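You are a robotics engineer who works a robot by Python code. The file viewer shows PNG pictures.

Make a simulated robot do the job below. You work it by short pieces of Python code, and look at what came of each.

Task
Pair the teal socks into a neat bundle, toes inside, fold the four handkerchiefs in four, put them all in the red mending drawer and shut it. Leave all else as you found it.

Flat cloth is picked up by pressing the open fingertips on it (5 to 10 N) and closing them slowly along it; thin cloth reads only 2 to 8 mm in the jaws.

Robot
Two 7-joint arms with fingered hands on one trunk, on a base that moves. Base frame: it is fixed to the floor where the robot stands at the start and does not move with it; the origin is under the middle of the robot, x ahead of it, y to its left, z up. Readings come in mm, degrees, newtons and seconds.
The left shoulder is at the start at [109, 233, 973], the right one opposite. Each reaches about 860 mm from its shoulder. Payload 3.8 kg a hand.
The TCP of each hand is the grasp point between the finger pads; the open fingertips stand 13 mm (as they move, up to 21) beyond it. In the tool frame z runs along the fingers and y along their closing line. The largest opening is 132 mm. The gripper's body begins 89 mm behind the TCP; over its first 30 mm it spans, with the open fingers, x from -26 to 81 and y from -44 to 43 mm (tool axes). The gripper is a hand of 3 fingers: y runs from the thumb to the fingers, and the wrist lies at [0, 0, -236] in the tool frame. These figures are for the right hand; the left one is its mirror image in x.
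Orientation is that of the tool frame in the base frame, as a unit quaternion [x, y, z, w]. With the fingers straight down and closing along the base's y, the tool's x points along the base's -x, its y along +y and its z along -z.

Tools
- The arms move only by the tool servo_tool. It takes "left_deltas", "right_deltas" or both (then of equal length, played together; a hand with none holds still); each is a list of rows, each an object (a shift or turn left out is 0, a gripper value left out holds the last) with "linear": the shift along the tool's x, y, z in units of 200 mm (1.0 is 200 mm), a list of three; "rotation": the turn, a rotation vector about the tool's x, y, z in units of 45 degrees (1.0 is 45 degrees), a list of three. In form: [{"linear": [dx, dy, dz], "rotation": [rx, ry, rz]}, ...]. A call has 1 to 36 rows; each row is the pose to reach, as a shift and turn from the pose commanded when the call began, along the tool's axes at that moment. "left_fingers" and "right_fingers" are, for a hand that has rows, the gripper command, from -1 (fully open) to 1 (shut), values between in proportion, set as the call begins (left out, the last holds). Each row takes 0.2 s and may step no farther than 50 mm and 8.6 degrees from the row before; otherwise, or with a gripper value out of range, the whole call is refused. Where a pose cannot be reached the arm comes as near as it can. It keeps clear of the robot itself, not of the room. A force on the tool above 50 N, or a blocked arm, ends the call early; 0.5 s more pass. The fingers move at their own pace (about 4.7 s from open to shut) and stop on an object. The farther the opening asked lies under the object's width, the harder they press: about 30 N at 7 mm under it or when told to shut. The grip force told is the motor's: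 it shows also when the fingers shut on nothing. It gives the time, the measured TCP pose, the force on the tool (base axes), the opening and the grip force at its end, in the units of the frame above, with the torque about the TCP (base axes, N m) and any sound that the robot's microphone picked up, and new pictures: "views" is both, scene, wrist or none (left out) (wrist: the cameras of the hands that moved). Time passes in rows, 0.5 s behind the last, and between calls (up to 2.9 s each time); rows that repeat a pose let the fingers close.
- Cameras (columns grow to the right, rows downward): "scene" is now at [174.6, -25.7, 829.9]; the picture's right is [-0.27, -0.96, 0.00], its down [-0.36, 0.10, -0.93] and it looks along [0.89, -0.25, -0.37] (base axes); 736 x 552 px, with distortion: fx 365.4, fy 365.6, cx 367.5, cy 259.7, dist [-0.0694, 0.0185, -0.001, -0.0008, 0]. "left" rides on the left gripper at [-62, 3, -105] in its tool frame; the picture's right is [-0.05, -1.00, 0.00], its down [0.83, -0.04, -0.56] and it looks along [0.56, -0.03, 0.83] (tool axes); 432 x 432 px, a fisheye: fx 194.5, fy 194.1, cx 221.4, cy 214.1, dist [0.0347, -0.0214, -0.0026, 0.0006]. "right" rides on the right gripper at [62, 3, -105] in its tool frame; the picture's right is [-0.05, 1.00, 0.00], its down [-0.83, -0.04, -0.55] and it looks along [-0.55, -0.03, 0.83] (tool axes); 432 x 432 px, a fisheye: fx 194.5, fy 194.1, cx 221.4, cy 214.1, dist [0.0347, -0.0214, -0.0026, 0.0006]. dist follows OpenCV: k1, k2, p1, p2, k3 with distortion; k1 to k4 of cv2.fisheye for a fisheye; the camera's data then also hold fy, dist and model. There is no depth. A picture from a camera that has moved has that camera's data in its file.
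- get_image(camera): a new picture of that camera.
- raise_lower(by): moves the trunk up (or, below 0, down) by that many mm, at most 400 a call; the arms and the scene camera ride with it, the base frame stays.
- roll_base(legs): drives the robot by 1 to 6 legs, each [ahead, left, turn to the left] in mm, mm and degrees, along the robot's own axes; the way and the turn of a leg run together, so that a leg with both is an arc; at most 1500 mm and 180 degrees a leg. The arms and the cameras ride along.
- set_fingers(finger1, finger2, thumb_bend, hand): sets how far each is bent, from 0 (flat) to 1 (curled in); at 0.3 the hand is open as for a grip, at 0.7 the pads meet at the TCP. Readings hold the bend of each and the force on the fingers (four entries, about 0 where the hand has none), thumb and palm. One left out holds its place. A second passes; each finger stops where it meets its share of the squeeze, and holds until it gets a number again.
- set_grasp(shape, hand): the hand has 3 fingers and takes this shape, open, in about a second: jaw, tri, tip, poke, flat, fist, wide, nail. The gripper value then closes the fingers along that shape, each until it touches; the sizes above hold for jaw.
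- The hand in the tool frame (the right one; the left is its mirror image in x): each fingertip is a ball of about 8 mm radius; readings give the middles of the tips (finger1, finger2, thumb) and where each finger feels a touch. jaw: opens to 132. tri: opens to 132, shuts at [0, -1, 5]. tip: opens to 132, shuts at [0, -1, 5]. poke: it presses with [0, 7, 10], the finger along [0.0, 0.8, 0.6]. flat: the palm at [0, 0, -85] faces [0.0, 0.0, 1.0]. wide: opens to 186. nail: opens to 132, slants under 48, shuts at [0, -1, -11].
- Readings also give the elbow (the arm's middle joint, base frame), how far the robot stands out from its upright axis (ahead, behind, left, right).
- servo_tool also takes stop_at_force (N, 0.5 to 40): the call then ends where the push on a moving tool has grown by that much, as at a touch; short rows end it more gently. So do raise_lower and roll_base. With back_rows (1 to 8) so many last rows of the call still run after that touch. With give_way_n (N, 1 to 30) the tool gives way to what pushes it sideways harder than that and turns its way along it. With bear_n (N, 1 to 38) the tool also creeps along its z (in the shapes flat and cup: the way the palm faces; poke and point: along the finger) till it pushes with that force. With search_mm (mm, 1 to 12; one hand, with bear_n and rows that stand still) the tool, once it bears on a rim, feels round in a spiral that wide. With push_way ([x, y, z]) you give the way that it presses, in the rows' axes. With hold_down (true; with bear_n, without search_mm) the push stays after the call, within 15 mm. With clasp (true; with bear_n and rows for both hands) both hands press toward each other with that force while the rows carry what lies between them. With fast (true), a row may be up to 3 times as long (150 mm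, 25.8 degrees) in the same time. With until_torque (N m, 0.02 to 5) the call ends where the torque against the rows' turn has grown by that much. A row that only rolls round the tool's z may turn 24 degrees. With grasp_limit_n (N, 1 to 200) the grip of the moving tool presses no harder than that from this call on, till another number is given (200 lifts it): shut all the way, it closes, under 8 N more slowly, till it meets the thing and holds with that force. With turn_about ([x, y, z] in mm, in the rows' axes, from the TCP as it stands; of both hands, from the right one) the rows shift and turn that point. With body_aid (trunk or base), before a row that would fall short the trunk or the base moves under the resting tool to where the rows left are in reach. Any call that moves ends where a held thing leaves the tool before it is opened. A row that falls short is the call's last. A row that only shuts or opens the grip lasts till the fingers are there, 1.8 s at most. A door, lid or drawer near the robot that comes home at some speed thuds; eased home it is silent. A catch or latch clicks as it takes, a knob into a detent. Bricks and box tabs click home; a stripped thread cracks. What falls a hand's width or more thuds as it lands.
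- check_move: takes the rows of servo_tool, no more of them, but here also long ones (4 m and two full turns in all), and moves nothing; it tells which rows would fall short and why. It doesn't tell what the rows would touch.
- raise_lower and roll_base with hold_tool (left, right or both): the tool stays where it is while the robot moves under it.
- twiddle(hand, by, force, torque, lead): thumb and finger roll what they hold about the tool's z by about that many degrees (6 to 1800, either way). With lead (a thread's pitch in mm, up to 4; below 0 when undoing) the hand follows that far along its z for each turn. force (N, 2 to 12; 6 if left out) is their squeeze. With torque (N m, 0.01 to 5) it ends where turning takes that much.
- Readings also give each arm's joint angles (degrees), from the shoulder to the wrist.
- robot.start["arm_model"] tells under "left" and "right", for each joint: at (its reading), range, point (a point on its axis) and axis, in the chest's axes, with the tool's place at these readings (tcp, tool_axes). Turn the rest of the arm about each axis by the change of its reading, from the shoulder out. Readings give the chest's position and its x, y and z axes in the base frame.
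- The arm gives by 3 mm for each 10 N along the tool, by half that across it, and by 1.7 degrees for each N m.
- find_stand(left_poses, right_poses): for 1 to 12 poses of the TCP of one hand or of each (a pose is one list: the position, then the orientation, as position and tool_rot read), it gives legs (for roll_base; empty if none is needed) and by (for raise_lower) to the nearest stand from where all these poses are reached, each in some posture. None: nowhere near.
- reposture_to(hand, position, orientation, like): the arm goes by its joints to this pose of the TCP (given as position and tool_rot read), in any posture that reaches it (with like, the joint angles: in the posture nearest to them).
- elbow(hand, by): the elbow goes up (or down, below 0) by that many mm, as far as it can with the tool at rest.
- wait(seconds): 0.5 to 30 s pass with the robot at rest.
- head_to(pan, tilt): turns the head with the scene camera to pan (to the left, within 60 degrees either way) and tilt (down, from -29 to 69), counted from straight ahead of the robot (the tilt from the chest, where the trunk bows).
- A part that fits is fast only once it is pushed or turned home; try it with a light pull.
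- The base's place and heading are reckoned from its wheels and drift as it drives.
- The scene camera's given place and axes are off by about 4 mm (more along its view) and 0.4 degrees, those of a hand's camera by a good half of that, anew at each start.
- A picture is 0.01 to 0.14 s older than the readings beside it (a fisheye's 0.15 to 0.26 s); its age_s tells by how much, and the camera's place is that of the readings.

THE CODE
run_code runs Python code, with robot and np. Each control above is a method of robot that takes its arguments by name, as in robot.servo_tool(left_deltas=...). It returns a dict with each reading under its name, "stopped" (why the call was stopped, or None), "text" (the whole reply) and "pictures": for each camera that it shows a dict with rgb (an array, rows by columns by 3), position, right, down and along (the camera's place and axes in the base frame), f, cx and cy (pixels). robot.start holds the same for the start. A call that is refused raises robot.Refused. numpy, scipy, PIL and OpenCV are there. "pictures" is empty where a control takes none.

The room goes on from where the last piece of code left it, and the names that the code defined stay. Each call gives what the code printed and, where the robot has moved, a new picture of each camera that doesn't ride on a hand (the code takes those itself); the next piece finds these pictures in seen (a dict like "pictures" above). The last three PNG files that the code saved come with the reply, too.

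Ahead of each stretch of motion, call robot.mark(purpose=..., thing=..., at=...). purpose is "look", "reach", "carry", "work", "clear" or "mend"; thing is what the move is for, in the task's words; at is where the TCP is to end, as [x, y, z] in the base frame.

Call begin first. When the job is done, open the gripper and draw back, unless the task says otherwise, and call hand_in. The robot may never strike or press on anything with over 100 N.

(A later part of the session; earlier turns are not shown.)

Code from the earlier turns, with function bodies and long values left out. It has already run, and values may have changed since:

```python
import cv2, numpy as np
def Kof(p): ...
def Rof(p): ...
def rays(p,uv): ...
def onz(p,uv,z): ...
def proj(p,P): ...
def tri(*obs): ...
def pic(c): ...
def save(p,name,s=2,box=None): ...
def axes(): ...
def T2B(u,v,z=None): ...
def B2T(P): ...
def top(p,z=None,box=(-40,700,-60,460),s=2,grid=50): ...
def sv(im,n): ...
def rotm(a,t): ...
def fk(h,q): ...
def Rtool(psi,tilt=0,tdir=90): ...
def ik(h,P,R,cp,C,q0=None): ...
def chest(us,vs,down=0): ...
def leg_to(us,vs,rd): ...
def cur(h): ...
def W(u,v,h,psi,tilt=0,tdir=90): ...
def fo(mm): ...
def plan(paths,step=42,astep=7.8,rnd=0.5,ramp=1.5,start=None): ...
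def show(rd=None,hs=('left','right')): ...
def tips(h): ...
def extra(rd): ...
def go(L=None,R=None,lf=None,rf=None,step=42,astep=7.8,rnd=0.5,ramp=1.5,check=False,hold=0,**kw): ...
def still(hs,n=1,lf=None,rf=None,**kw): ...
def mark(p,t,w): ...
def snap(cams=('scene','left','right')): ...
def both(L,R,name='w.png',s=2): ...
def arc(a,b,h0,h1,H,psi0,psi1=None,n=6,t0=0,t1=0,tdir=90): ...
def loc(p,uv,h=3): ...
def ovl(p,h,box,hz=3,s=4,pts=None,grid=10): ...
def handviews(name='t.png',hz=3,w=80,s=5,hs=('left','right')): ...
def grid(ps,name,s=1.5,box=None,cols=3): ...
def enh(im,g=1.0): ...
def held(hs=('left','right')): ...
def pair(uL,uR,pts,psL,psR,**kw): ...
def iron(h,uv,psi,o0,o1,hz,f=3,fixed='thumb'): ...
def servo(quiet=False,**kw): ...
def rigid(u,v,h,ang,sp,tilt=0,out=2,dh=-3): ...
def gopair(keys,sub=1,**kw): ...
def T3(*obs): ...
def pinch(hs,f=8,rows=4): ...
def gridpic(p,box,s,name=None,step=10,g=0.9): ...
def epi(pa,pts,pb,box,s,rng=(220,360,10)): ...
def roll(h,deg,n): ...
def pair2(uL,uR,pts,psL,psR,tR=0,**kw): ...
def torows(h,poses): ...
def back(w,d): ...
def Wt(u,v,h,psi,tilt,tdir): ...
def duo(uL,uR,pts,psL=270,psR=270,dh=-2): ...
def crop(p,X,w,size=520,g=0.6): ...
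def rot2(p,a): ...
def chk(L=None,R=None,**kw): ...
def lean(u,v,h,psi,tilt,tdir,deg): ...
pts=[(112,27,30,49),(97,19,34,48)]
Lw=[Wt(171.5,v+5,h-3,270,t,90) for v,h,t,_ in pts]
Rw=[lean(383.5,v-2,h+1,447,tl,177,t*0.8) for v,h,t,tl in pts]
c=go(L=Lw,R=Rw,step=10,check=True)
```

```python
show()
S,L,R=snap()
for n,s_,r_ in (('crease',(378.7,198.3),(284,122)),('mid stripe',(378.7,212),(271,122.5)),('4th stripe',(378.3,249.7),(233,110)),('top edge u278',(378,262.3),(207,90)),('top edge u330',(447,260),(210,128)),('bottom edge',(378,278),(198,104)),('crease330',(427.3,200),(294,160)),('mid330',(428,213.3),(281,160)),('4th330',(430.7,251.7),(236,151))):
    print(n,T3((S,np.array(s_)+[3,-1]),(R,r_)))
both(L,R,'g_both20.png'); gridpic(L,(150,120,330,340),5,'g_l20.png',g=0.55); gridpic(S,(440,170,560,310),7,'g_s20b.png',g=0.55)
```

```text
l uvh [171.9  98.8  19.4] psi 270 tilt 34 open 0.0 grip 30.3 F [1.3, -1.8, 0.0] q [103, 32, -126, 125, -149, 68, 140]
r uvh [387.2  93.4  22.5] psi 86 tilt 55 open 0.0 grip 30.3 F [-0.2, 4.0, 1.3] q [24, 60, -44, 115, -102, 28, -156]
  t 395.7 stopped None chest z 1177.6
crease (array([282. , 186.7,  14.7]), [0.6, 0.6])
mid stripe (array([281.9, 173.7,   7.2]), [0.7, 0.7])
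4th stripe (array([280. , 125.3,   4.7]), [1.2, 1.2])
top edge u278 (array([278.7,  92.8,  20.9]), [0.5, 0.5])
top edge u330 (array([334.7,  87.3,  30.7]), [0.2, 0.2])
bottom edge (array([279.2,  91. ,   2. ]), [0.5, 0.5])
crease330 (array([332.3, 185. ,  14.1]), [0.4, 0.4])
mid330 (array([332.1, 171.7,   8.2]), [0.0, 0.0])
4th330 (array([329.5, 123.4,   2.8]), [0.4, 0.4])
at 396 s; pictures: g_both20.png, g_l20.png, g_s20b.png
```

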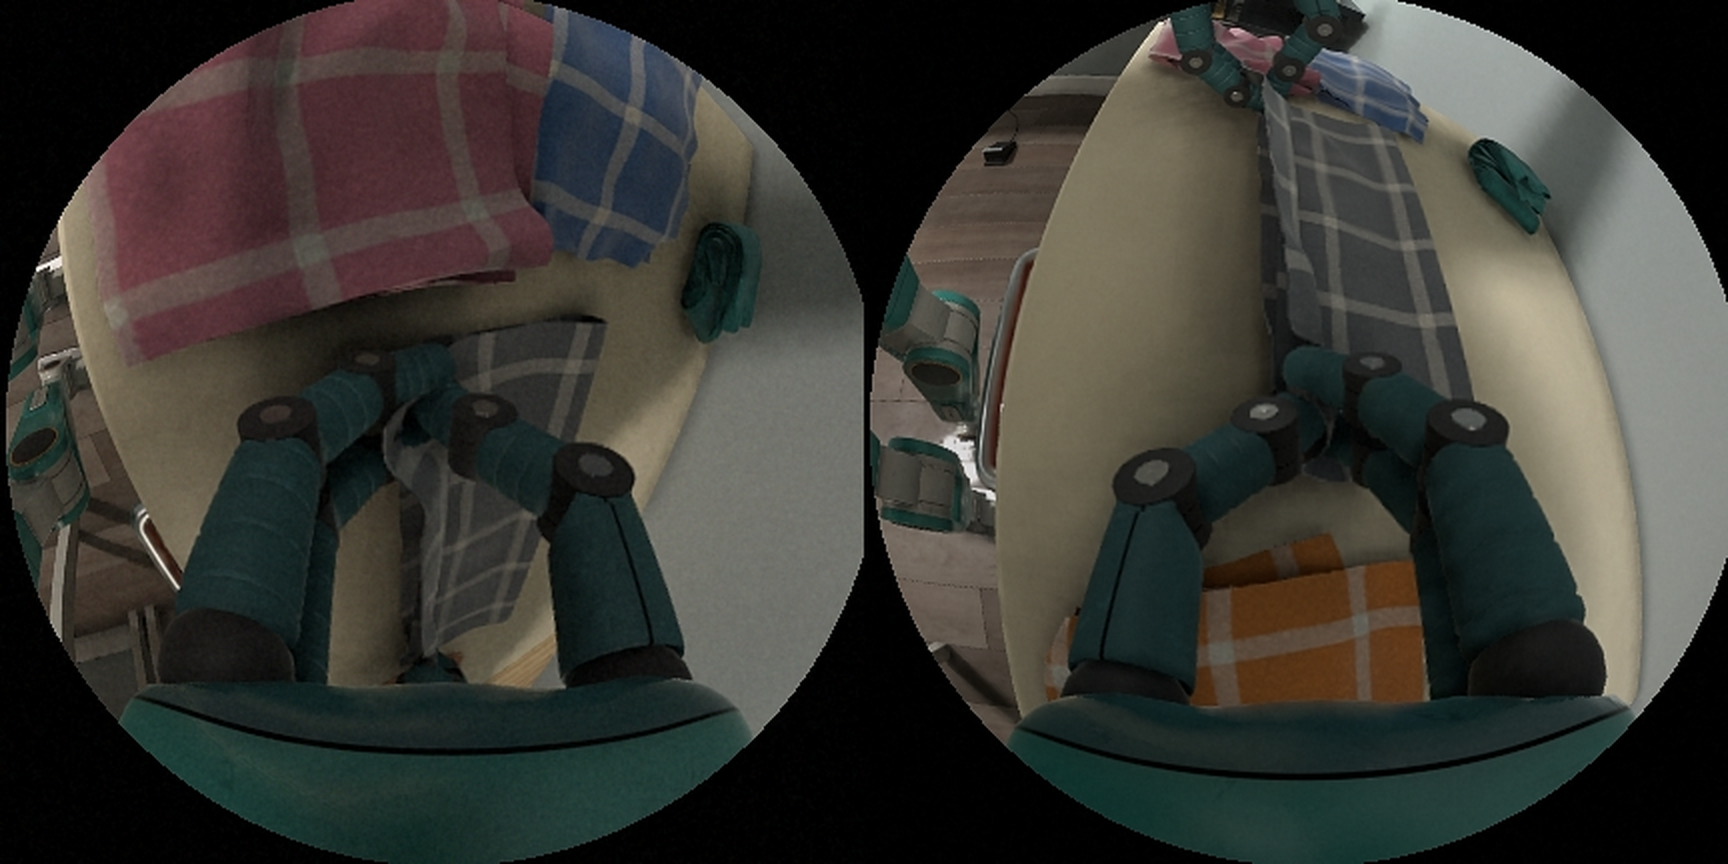

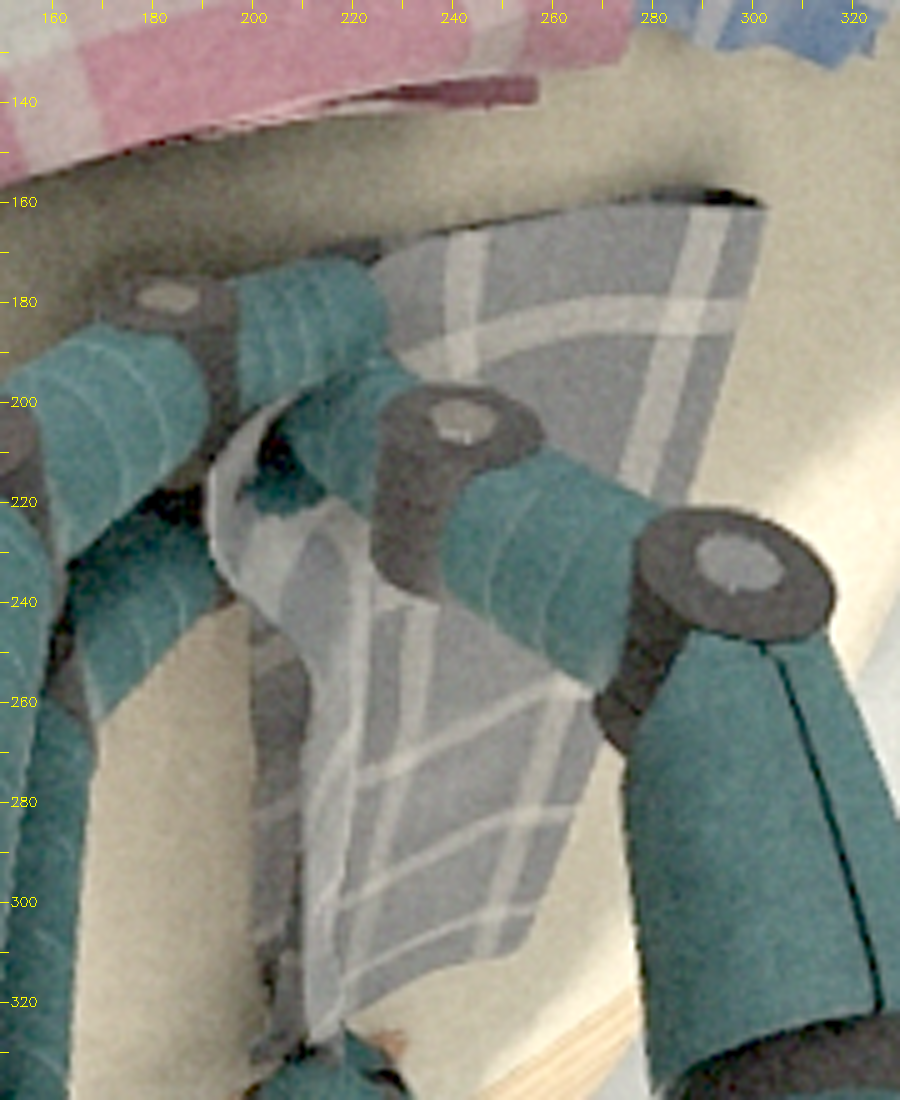

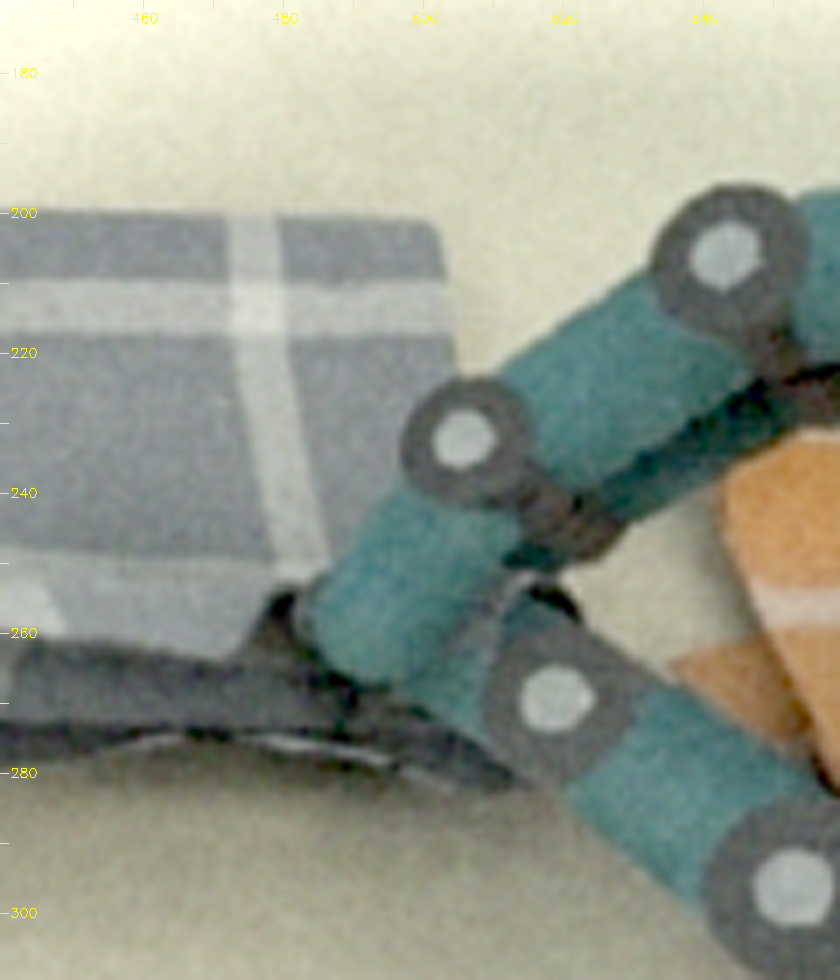

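```python
pts=[(100,58,24,52),(150,98,10,58),(200,100,0,60),(232,82,0,60)]
Lw=[Wt(173,v+2,h-3,270,t,90) for v,h,t,_ in pts]
Rw=[lean(382.5,v-2,h,447,tl,177,t*0.85) for v,h,t,tl in pts]
c=go(L=Lw,R=Rw,step=24,check=True)
if 'every row is in reach' in c['text']:
    mark('mend','gray handkerchief',Rw[-1])
    go(L=Lw,R=Rw,step=24); held()
    S,L,R=snap(); both(L,R,'g_both21.png'); sv(ovl(S,None,(130,430,60,290),3,4),'g_top21.png')
```

```text
10 rows: every row is in reach
left fingertips at the last pose, as now bent (base frame): [[687.0, 28.0, 857.0], [694.0, 5.0, 857.0], [694.0, 18.0, 860.0]]
right fingertips at the last pose, as now bent (base frame): [[747.0, -180.0, 870.0], [753.0, -189.0, 848.0], [749.0, -188.0, 861.0]]
l uvh [172.6 233.7  84.6] psi 270 tilt 0 open 0.0 grip 30.5 F [0.2, -0.6, 0.0] q [107, 35, -114, 75, -65, 58, 52]
r uvh [386.7 229.8  84.4] psi 87 tilt 60 open 0.0 grip 30.5 F [0.2, 1.4, 1.3] q [50, 46, -40, 70, -61, 64, -170]
  t 398.3 stopped None chest z 1177.6
at 399 s; pictures: scene, g_both21.png, g_top21.png
```

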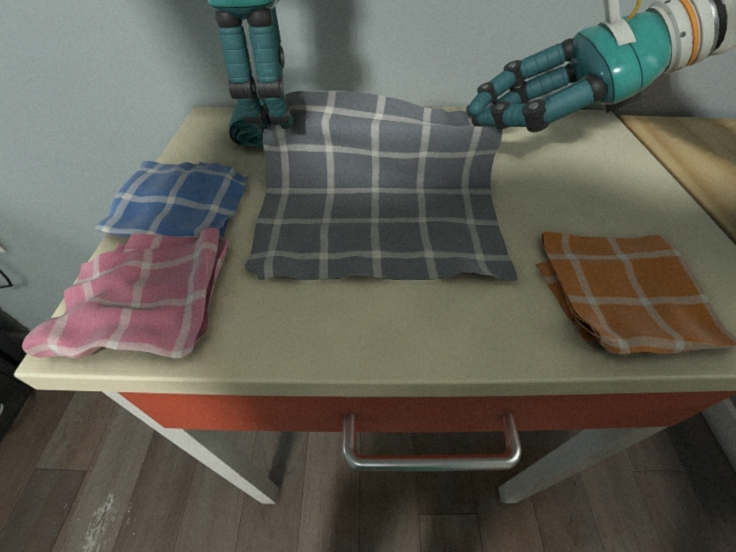

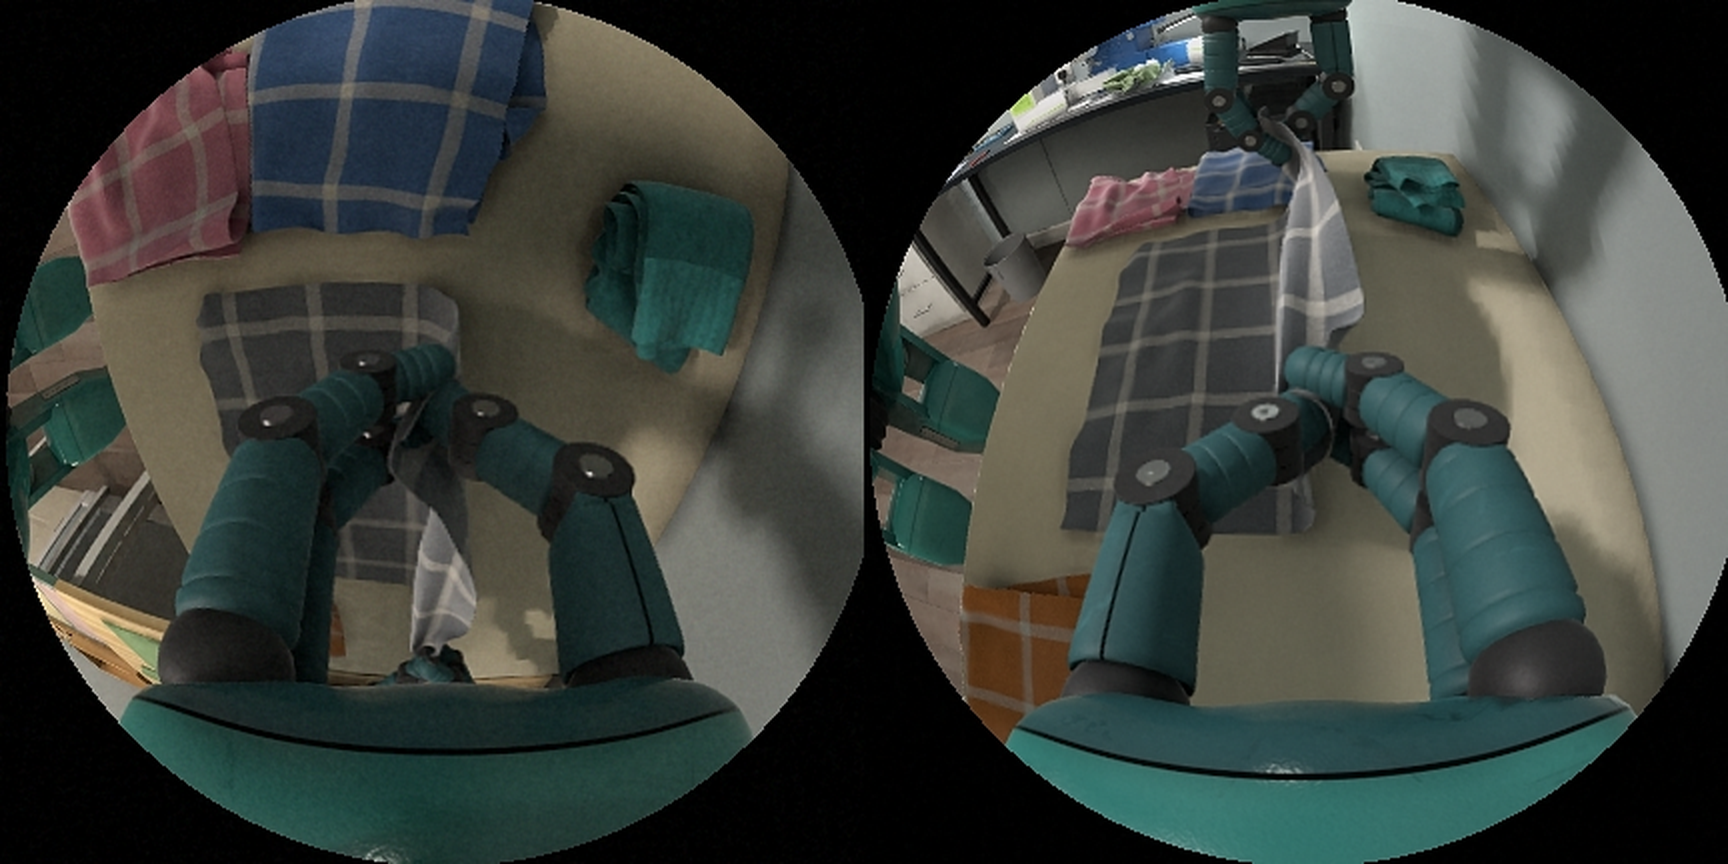

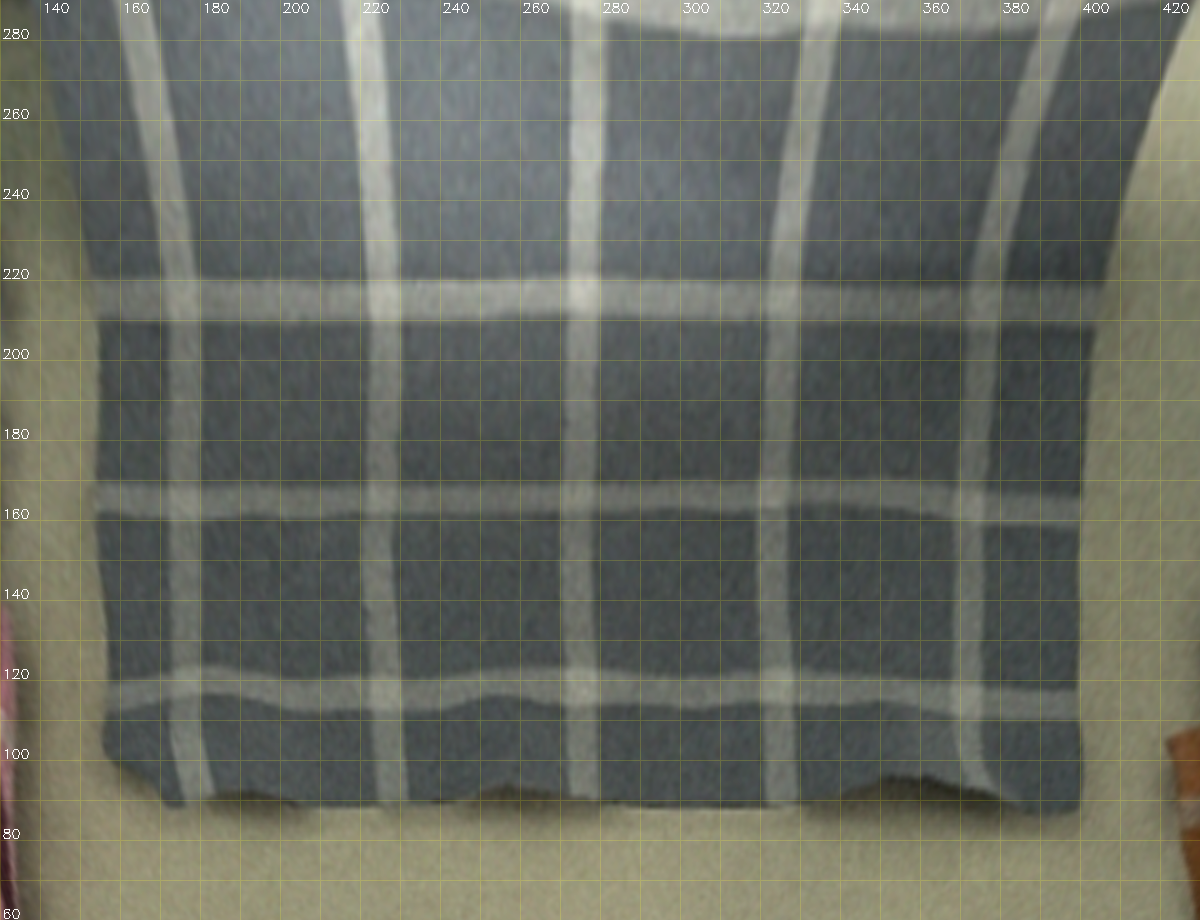

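```python
a=ovl(L,None,(135,215,150,270),1,8); b=ovl(R,None,(350,430,150,270),1,8)
sv(np.concatenate([a,b],1),'g_edge21.png')
```

```text
at 399 s; pictures: g_edge21.png
```

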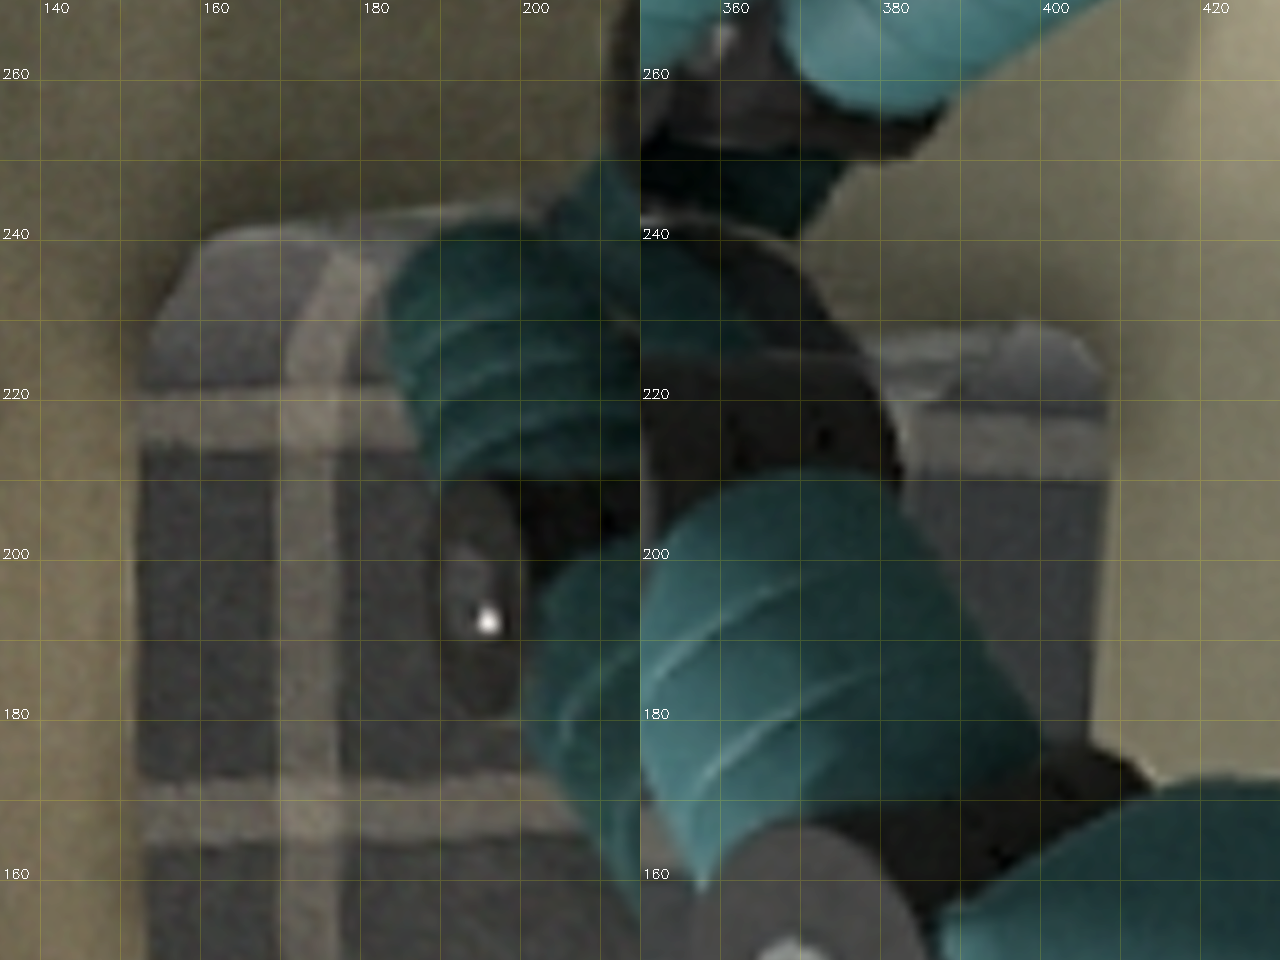

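```python
pts=[(208,76,6,59),(176,64,14,56)]
Lw=[Wt(172.5,v+2,h-3,270,t,90) for v,h,t,_ in pts]
Rw=[lean(383,v-1,h,447,tl,177,t*0.85) for v,h,t,tl in pts]
c=go(L=Lw,R=Rw,step=16,check=True)
if 'every row is in reach' in c['text']:
    mark('work','gray handkerchief',Rw[-1])
    go(L=Lw,R=Rw,step=16); held()
    S,L,R=snap(); both(L,R,'g_both22.png'); save(S,'g_s22.png',3,(200,90,600,310))
    a=ovl(L,None,(135,215,150,270),1,8); b=ovl(R,None,(350,430,150,270),1,8)
    sv(np.concatenate([a,b],1),'g_edge22.png')
```

```text
6 rows: every row is in reach
left fingertips at the last pose, as now bent (base frame): [[634.0, 13.0, 838.0], [641.0, -10.0, 838.0], [640.0, 3.0, 841.0]]
right fingertips at the last pose, as now bent (base frame): [[693.0, -195.0, 852.0], [704.0, -204.0, 832.0], [697.0, -203.0, 844.0]]
l uvh [171.8 176.3  65.7] psi 270 tilt 14 open 0.0 grip 30.0 F [0.7, -0.1, 0.1] q [115, 38, -125, 104, -96, 40, 91]
r uvh [387.1 174.4  66.2] psi 87 tilt 58 open 0.0 grip 29.8 F [-0.1, 2.3, 1.3] q [39, 54, -41, 93, -70, 48, -170]
  t 400.5 stopped None chest z 1177.6
at 401 s; pictures: scene, g_both22.png, g_s22.png, g_edge22.png
```

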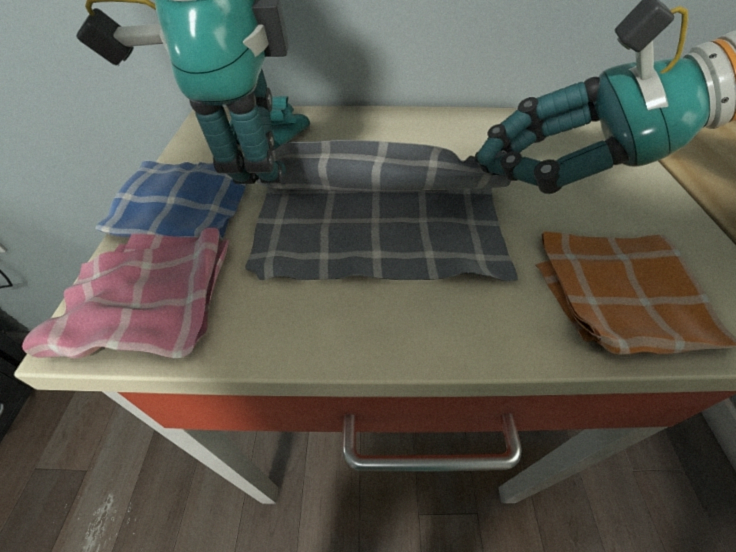

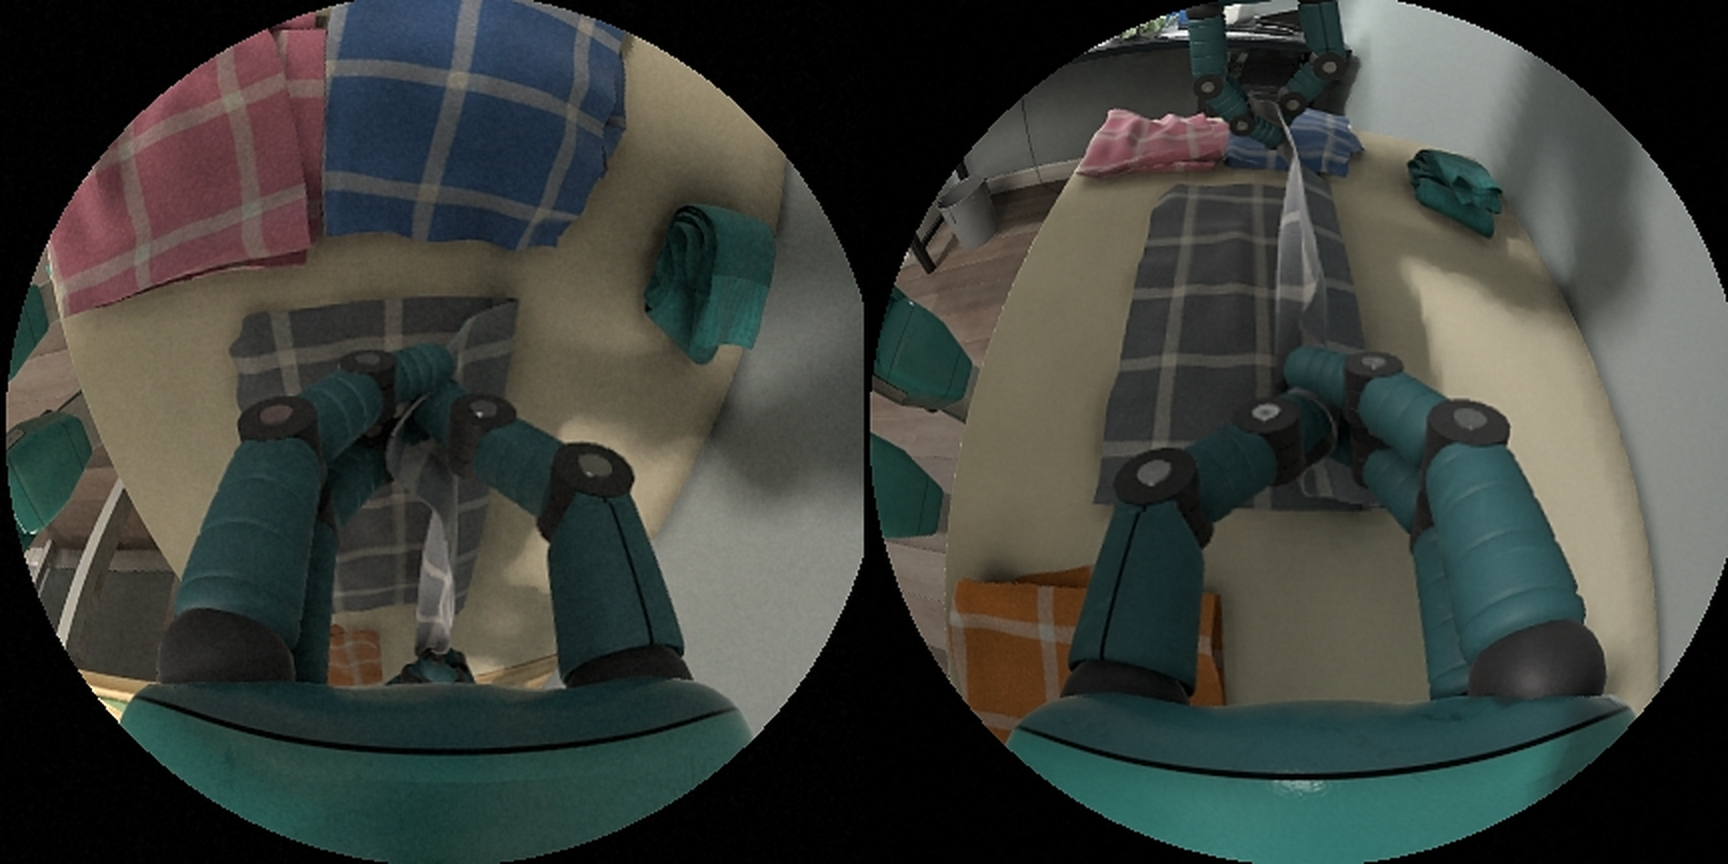

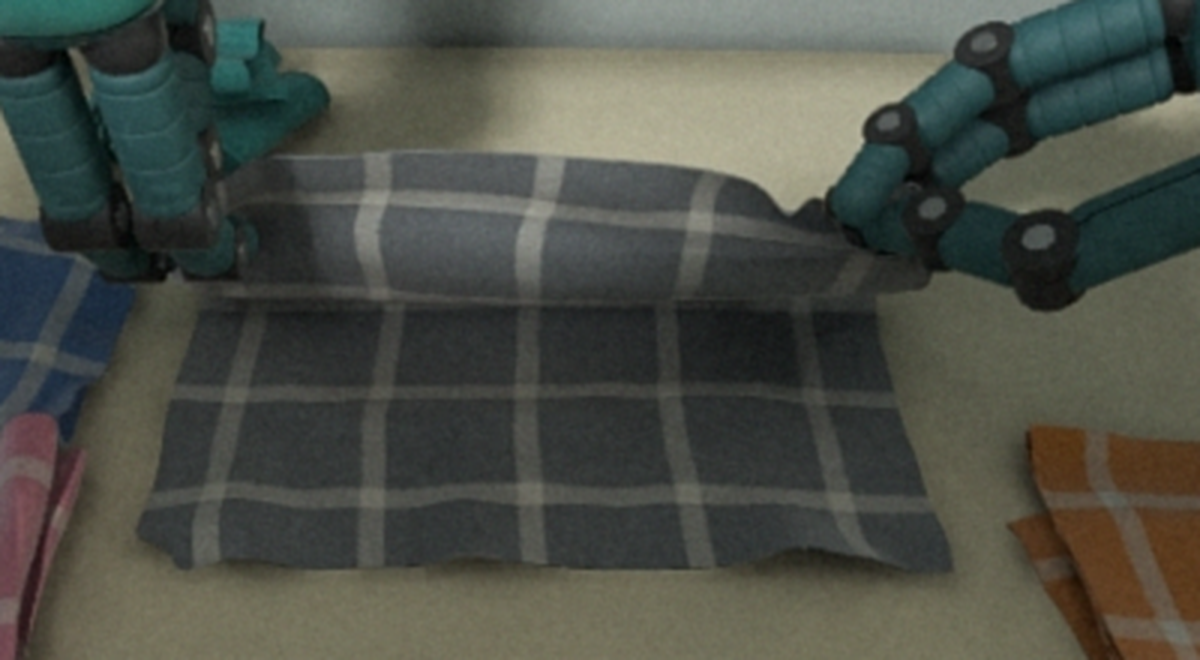

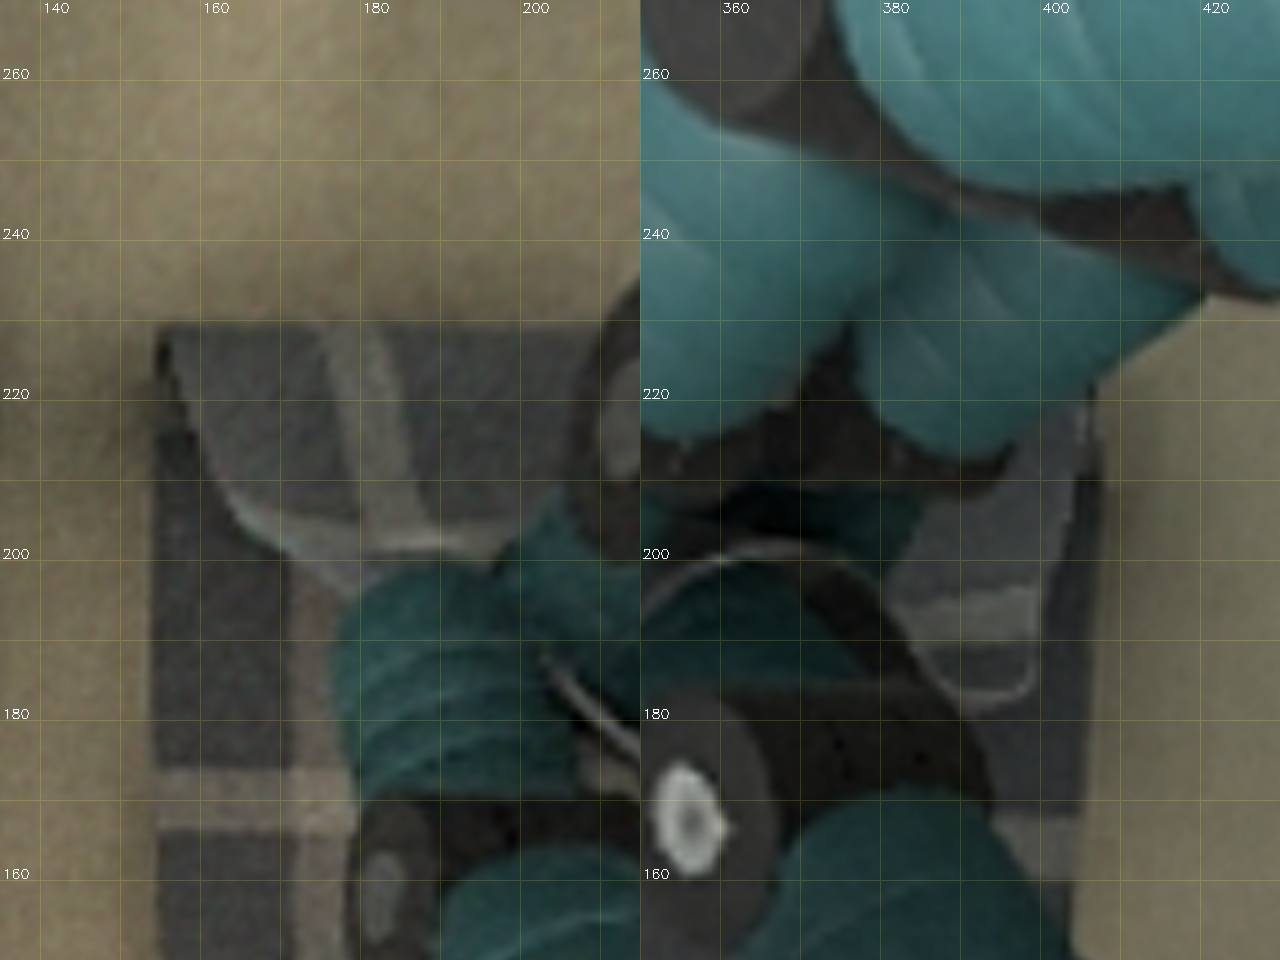

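```python
pts=[(150,57,22,53),(130,38,29,50),(117,20,33,48)]
Lw=[Wt(171.5,v+4,h-3,270,t,90) for v,h,t,_ in pts]
Rw=[lean(383,v-2,h,447,tl,177,t*0.8) for v,h,t,tl in pts]
c=go(L=Lw,R=Rw,step=[16,15,10],check=True)
if 'every row is in reach' in c['text']:
    mark('work','gray handkerchief',Rw[-1])
    go(L=Lw,R=Rw,step=[16,15,10]); held()
    S,L,R=snap(); save(S,'g_s23.png',3,(200,120,600,340)); gridpic(R,(150,30,310,210),5,'g_r23.png',g=0.6)
    sv(ovl(S,None,(130,430,60,240),3,4),'g_top23.png')
```

```text
8 rows: every row is in reach
left fingertips at the last pose, as now bent (base frame): [[578.0, -2.0, 790.0], [587.0, -24.0, 791.0], [582.0, -13.0, 796.0]]
right fingertips at the last pose, as now bent (base frame): [[633.0, -211.0, 807.0], [648.0, -222.0, 792.0], [638.0, -220.0, 801.0]]
l uvh [171.6 119.1  21.5] psi 270 tilt 33 open 0.0 grip 29.7 F [1.1, -0.6, 0.1] q [104, 34, -125, 122, -146, 64, 136]
r uvh [386.2 112.9  24.1] psi 86 tilt 54 open 0.0 grip 30.4 F [-0.3, 3.1, 1.5] q [28, 60, -46, 111, -97, 29, -158]
  t 405.9 stopped None chest z 1177.7
at 406 s; pictures: scene, g_s23.png, g_r23.png, g_top23.png
```

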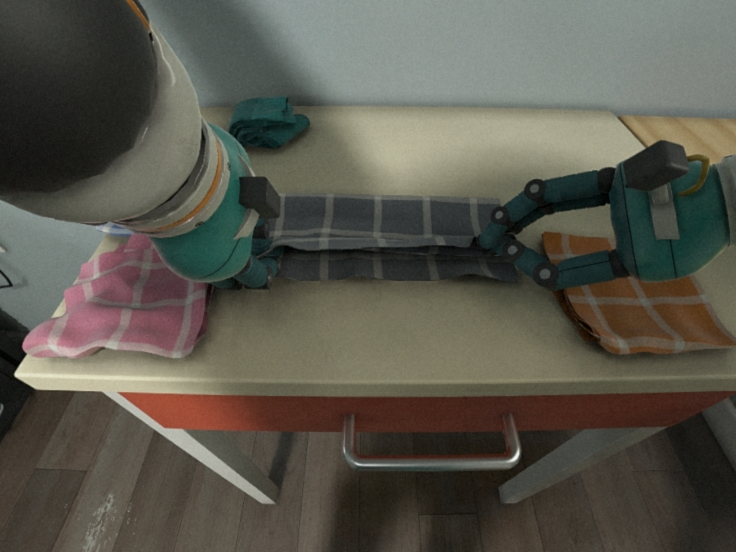

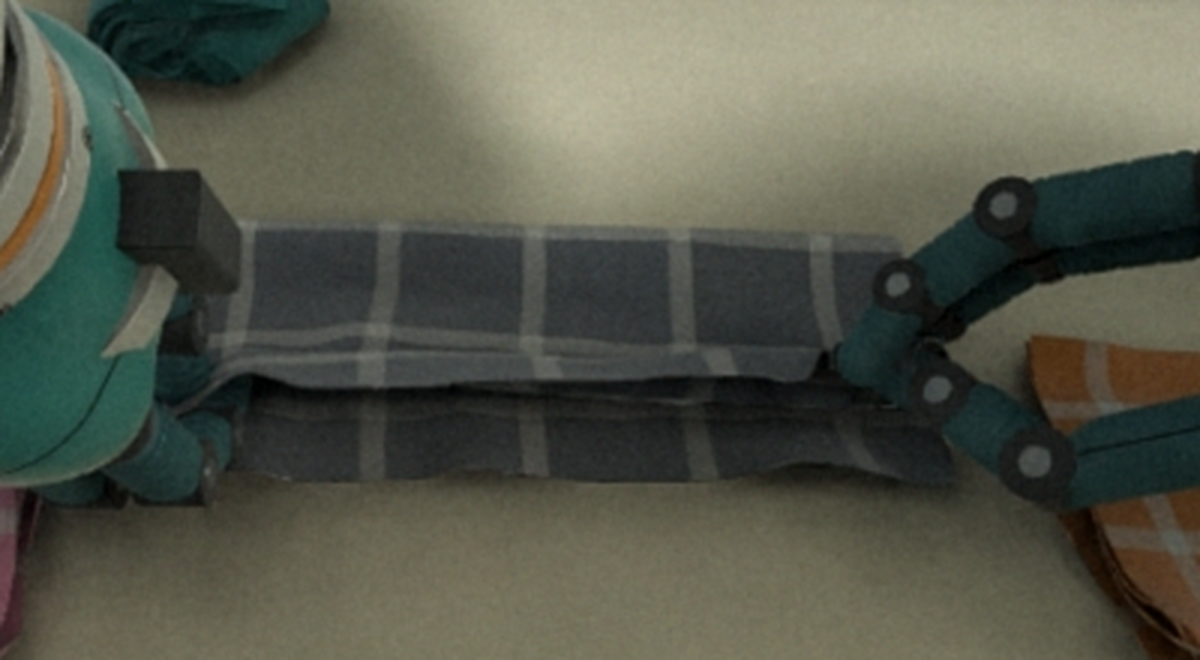

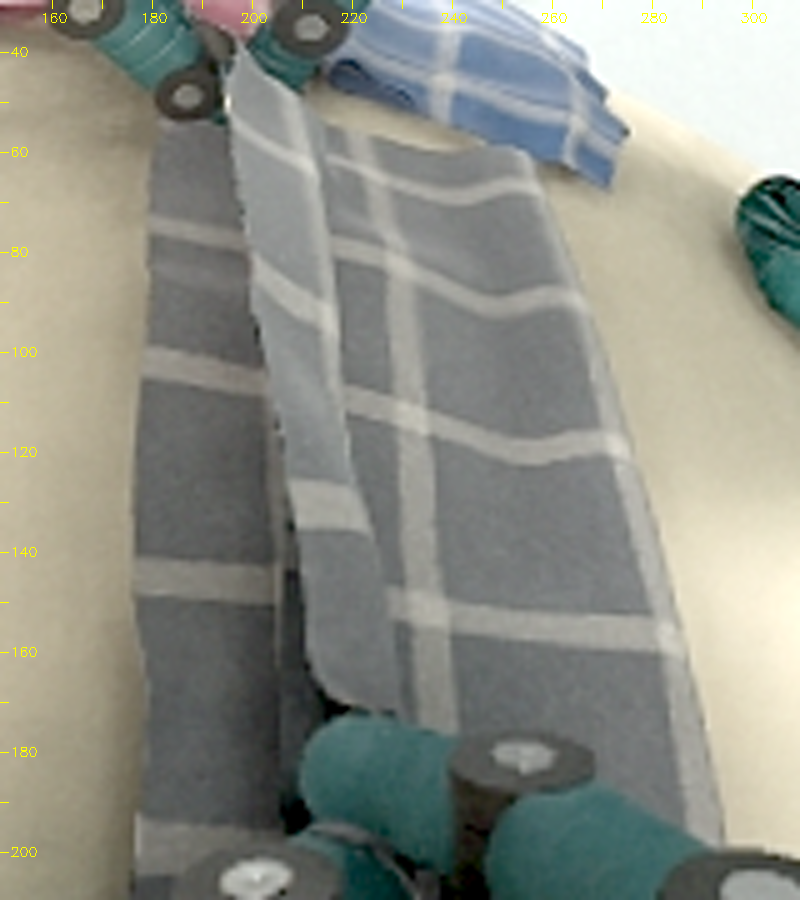

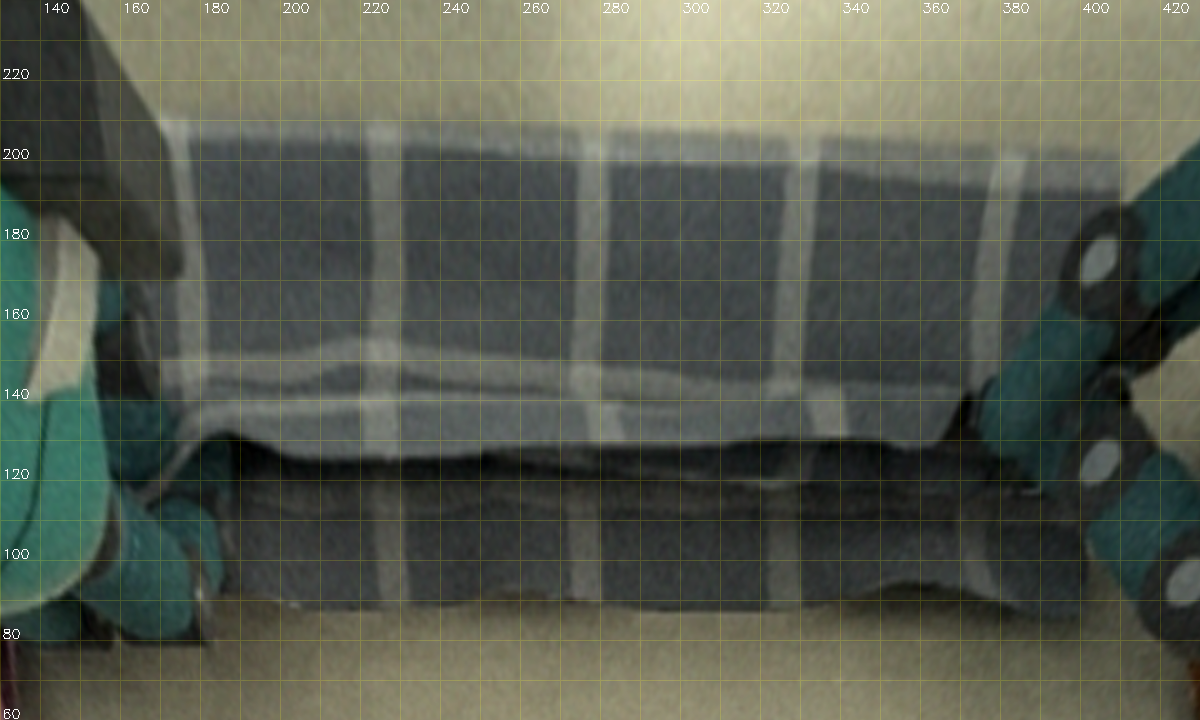

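```python
Lw=[Wt(171.5,119,25,270,33,90),Wt(171,112,56,273,26,92)]
Rw=[lean(384,113,27,447,48,177,26),lean(398,108,60,444,46,176,20)]
c=go(L=Lw,R=Rw,step=[1.6,14],ramp=1,check=True)
if 'every row is in reach' in c['text']:
    mark('clear','gray handkerchief',Rw[-1])
    go(L=Lw,R=Rw,step=[1.6,14],lf=34,rf=34,ramp=1)
    S,L,R=snap(); both(L,R,'g_both24.png'); save(S,'g_s24.png',3,(200,120,600,340)); sv(ovl(S,None,(130,430,50,240),3,4),'g_top24.png')
```

```text
9 rows: every row is in reach
left fingertips at the last pose, as now bent (base frame): [[568.0, -5.0, 829.0], [577.0, -27.0, 831.0], [572.0, -16.0, 835.0]]
right fingertips at the last pose, as now bent (base frame): [[632.0, -226.0, 846.0], [644.0, -239.0, 830.0], [636.0, -236.0, 840.0]]
l uvh [170.8 109.5  60. ] psi 273 tilt 26 open 33.9 grip 0.1 F [0.5, 0.2, -0.1] q [110, 38, -122, 124, -131, 58, 130]
r uvh [401.4 106.   63. ] psi 84 tilt 50 open 33.9 grip 0.0 F [0.4, 1.4, 1.2] q [31, 66, -44, 117, -96, 35, -145]
  t 412.3 stopped None chest z 1178.0
at 412 s; pictures: scene, g_both24.png, g_s24.png, g_top24.png
```

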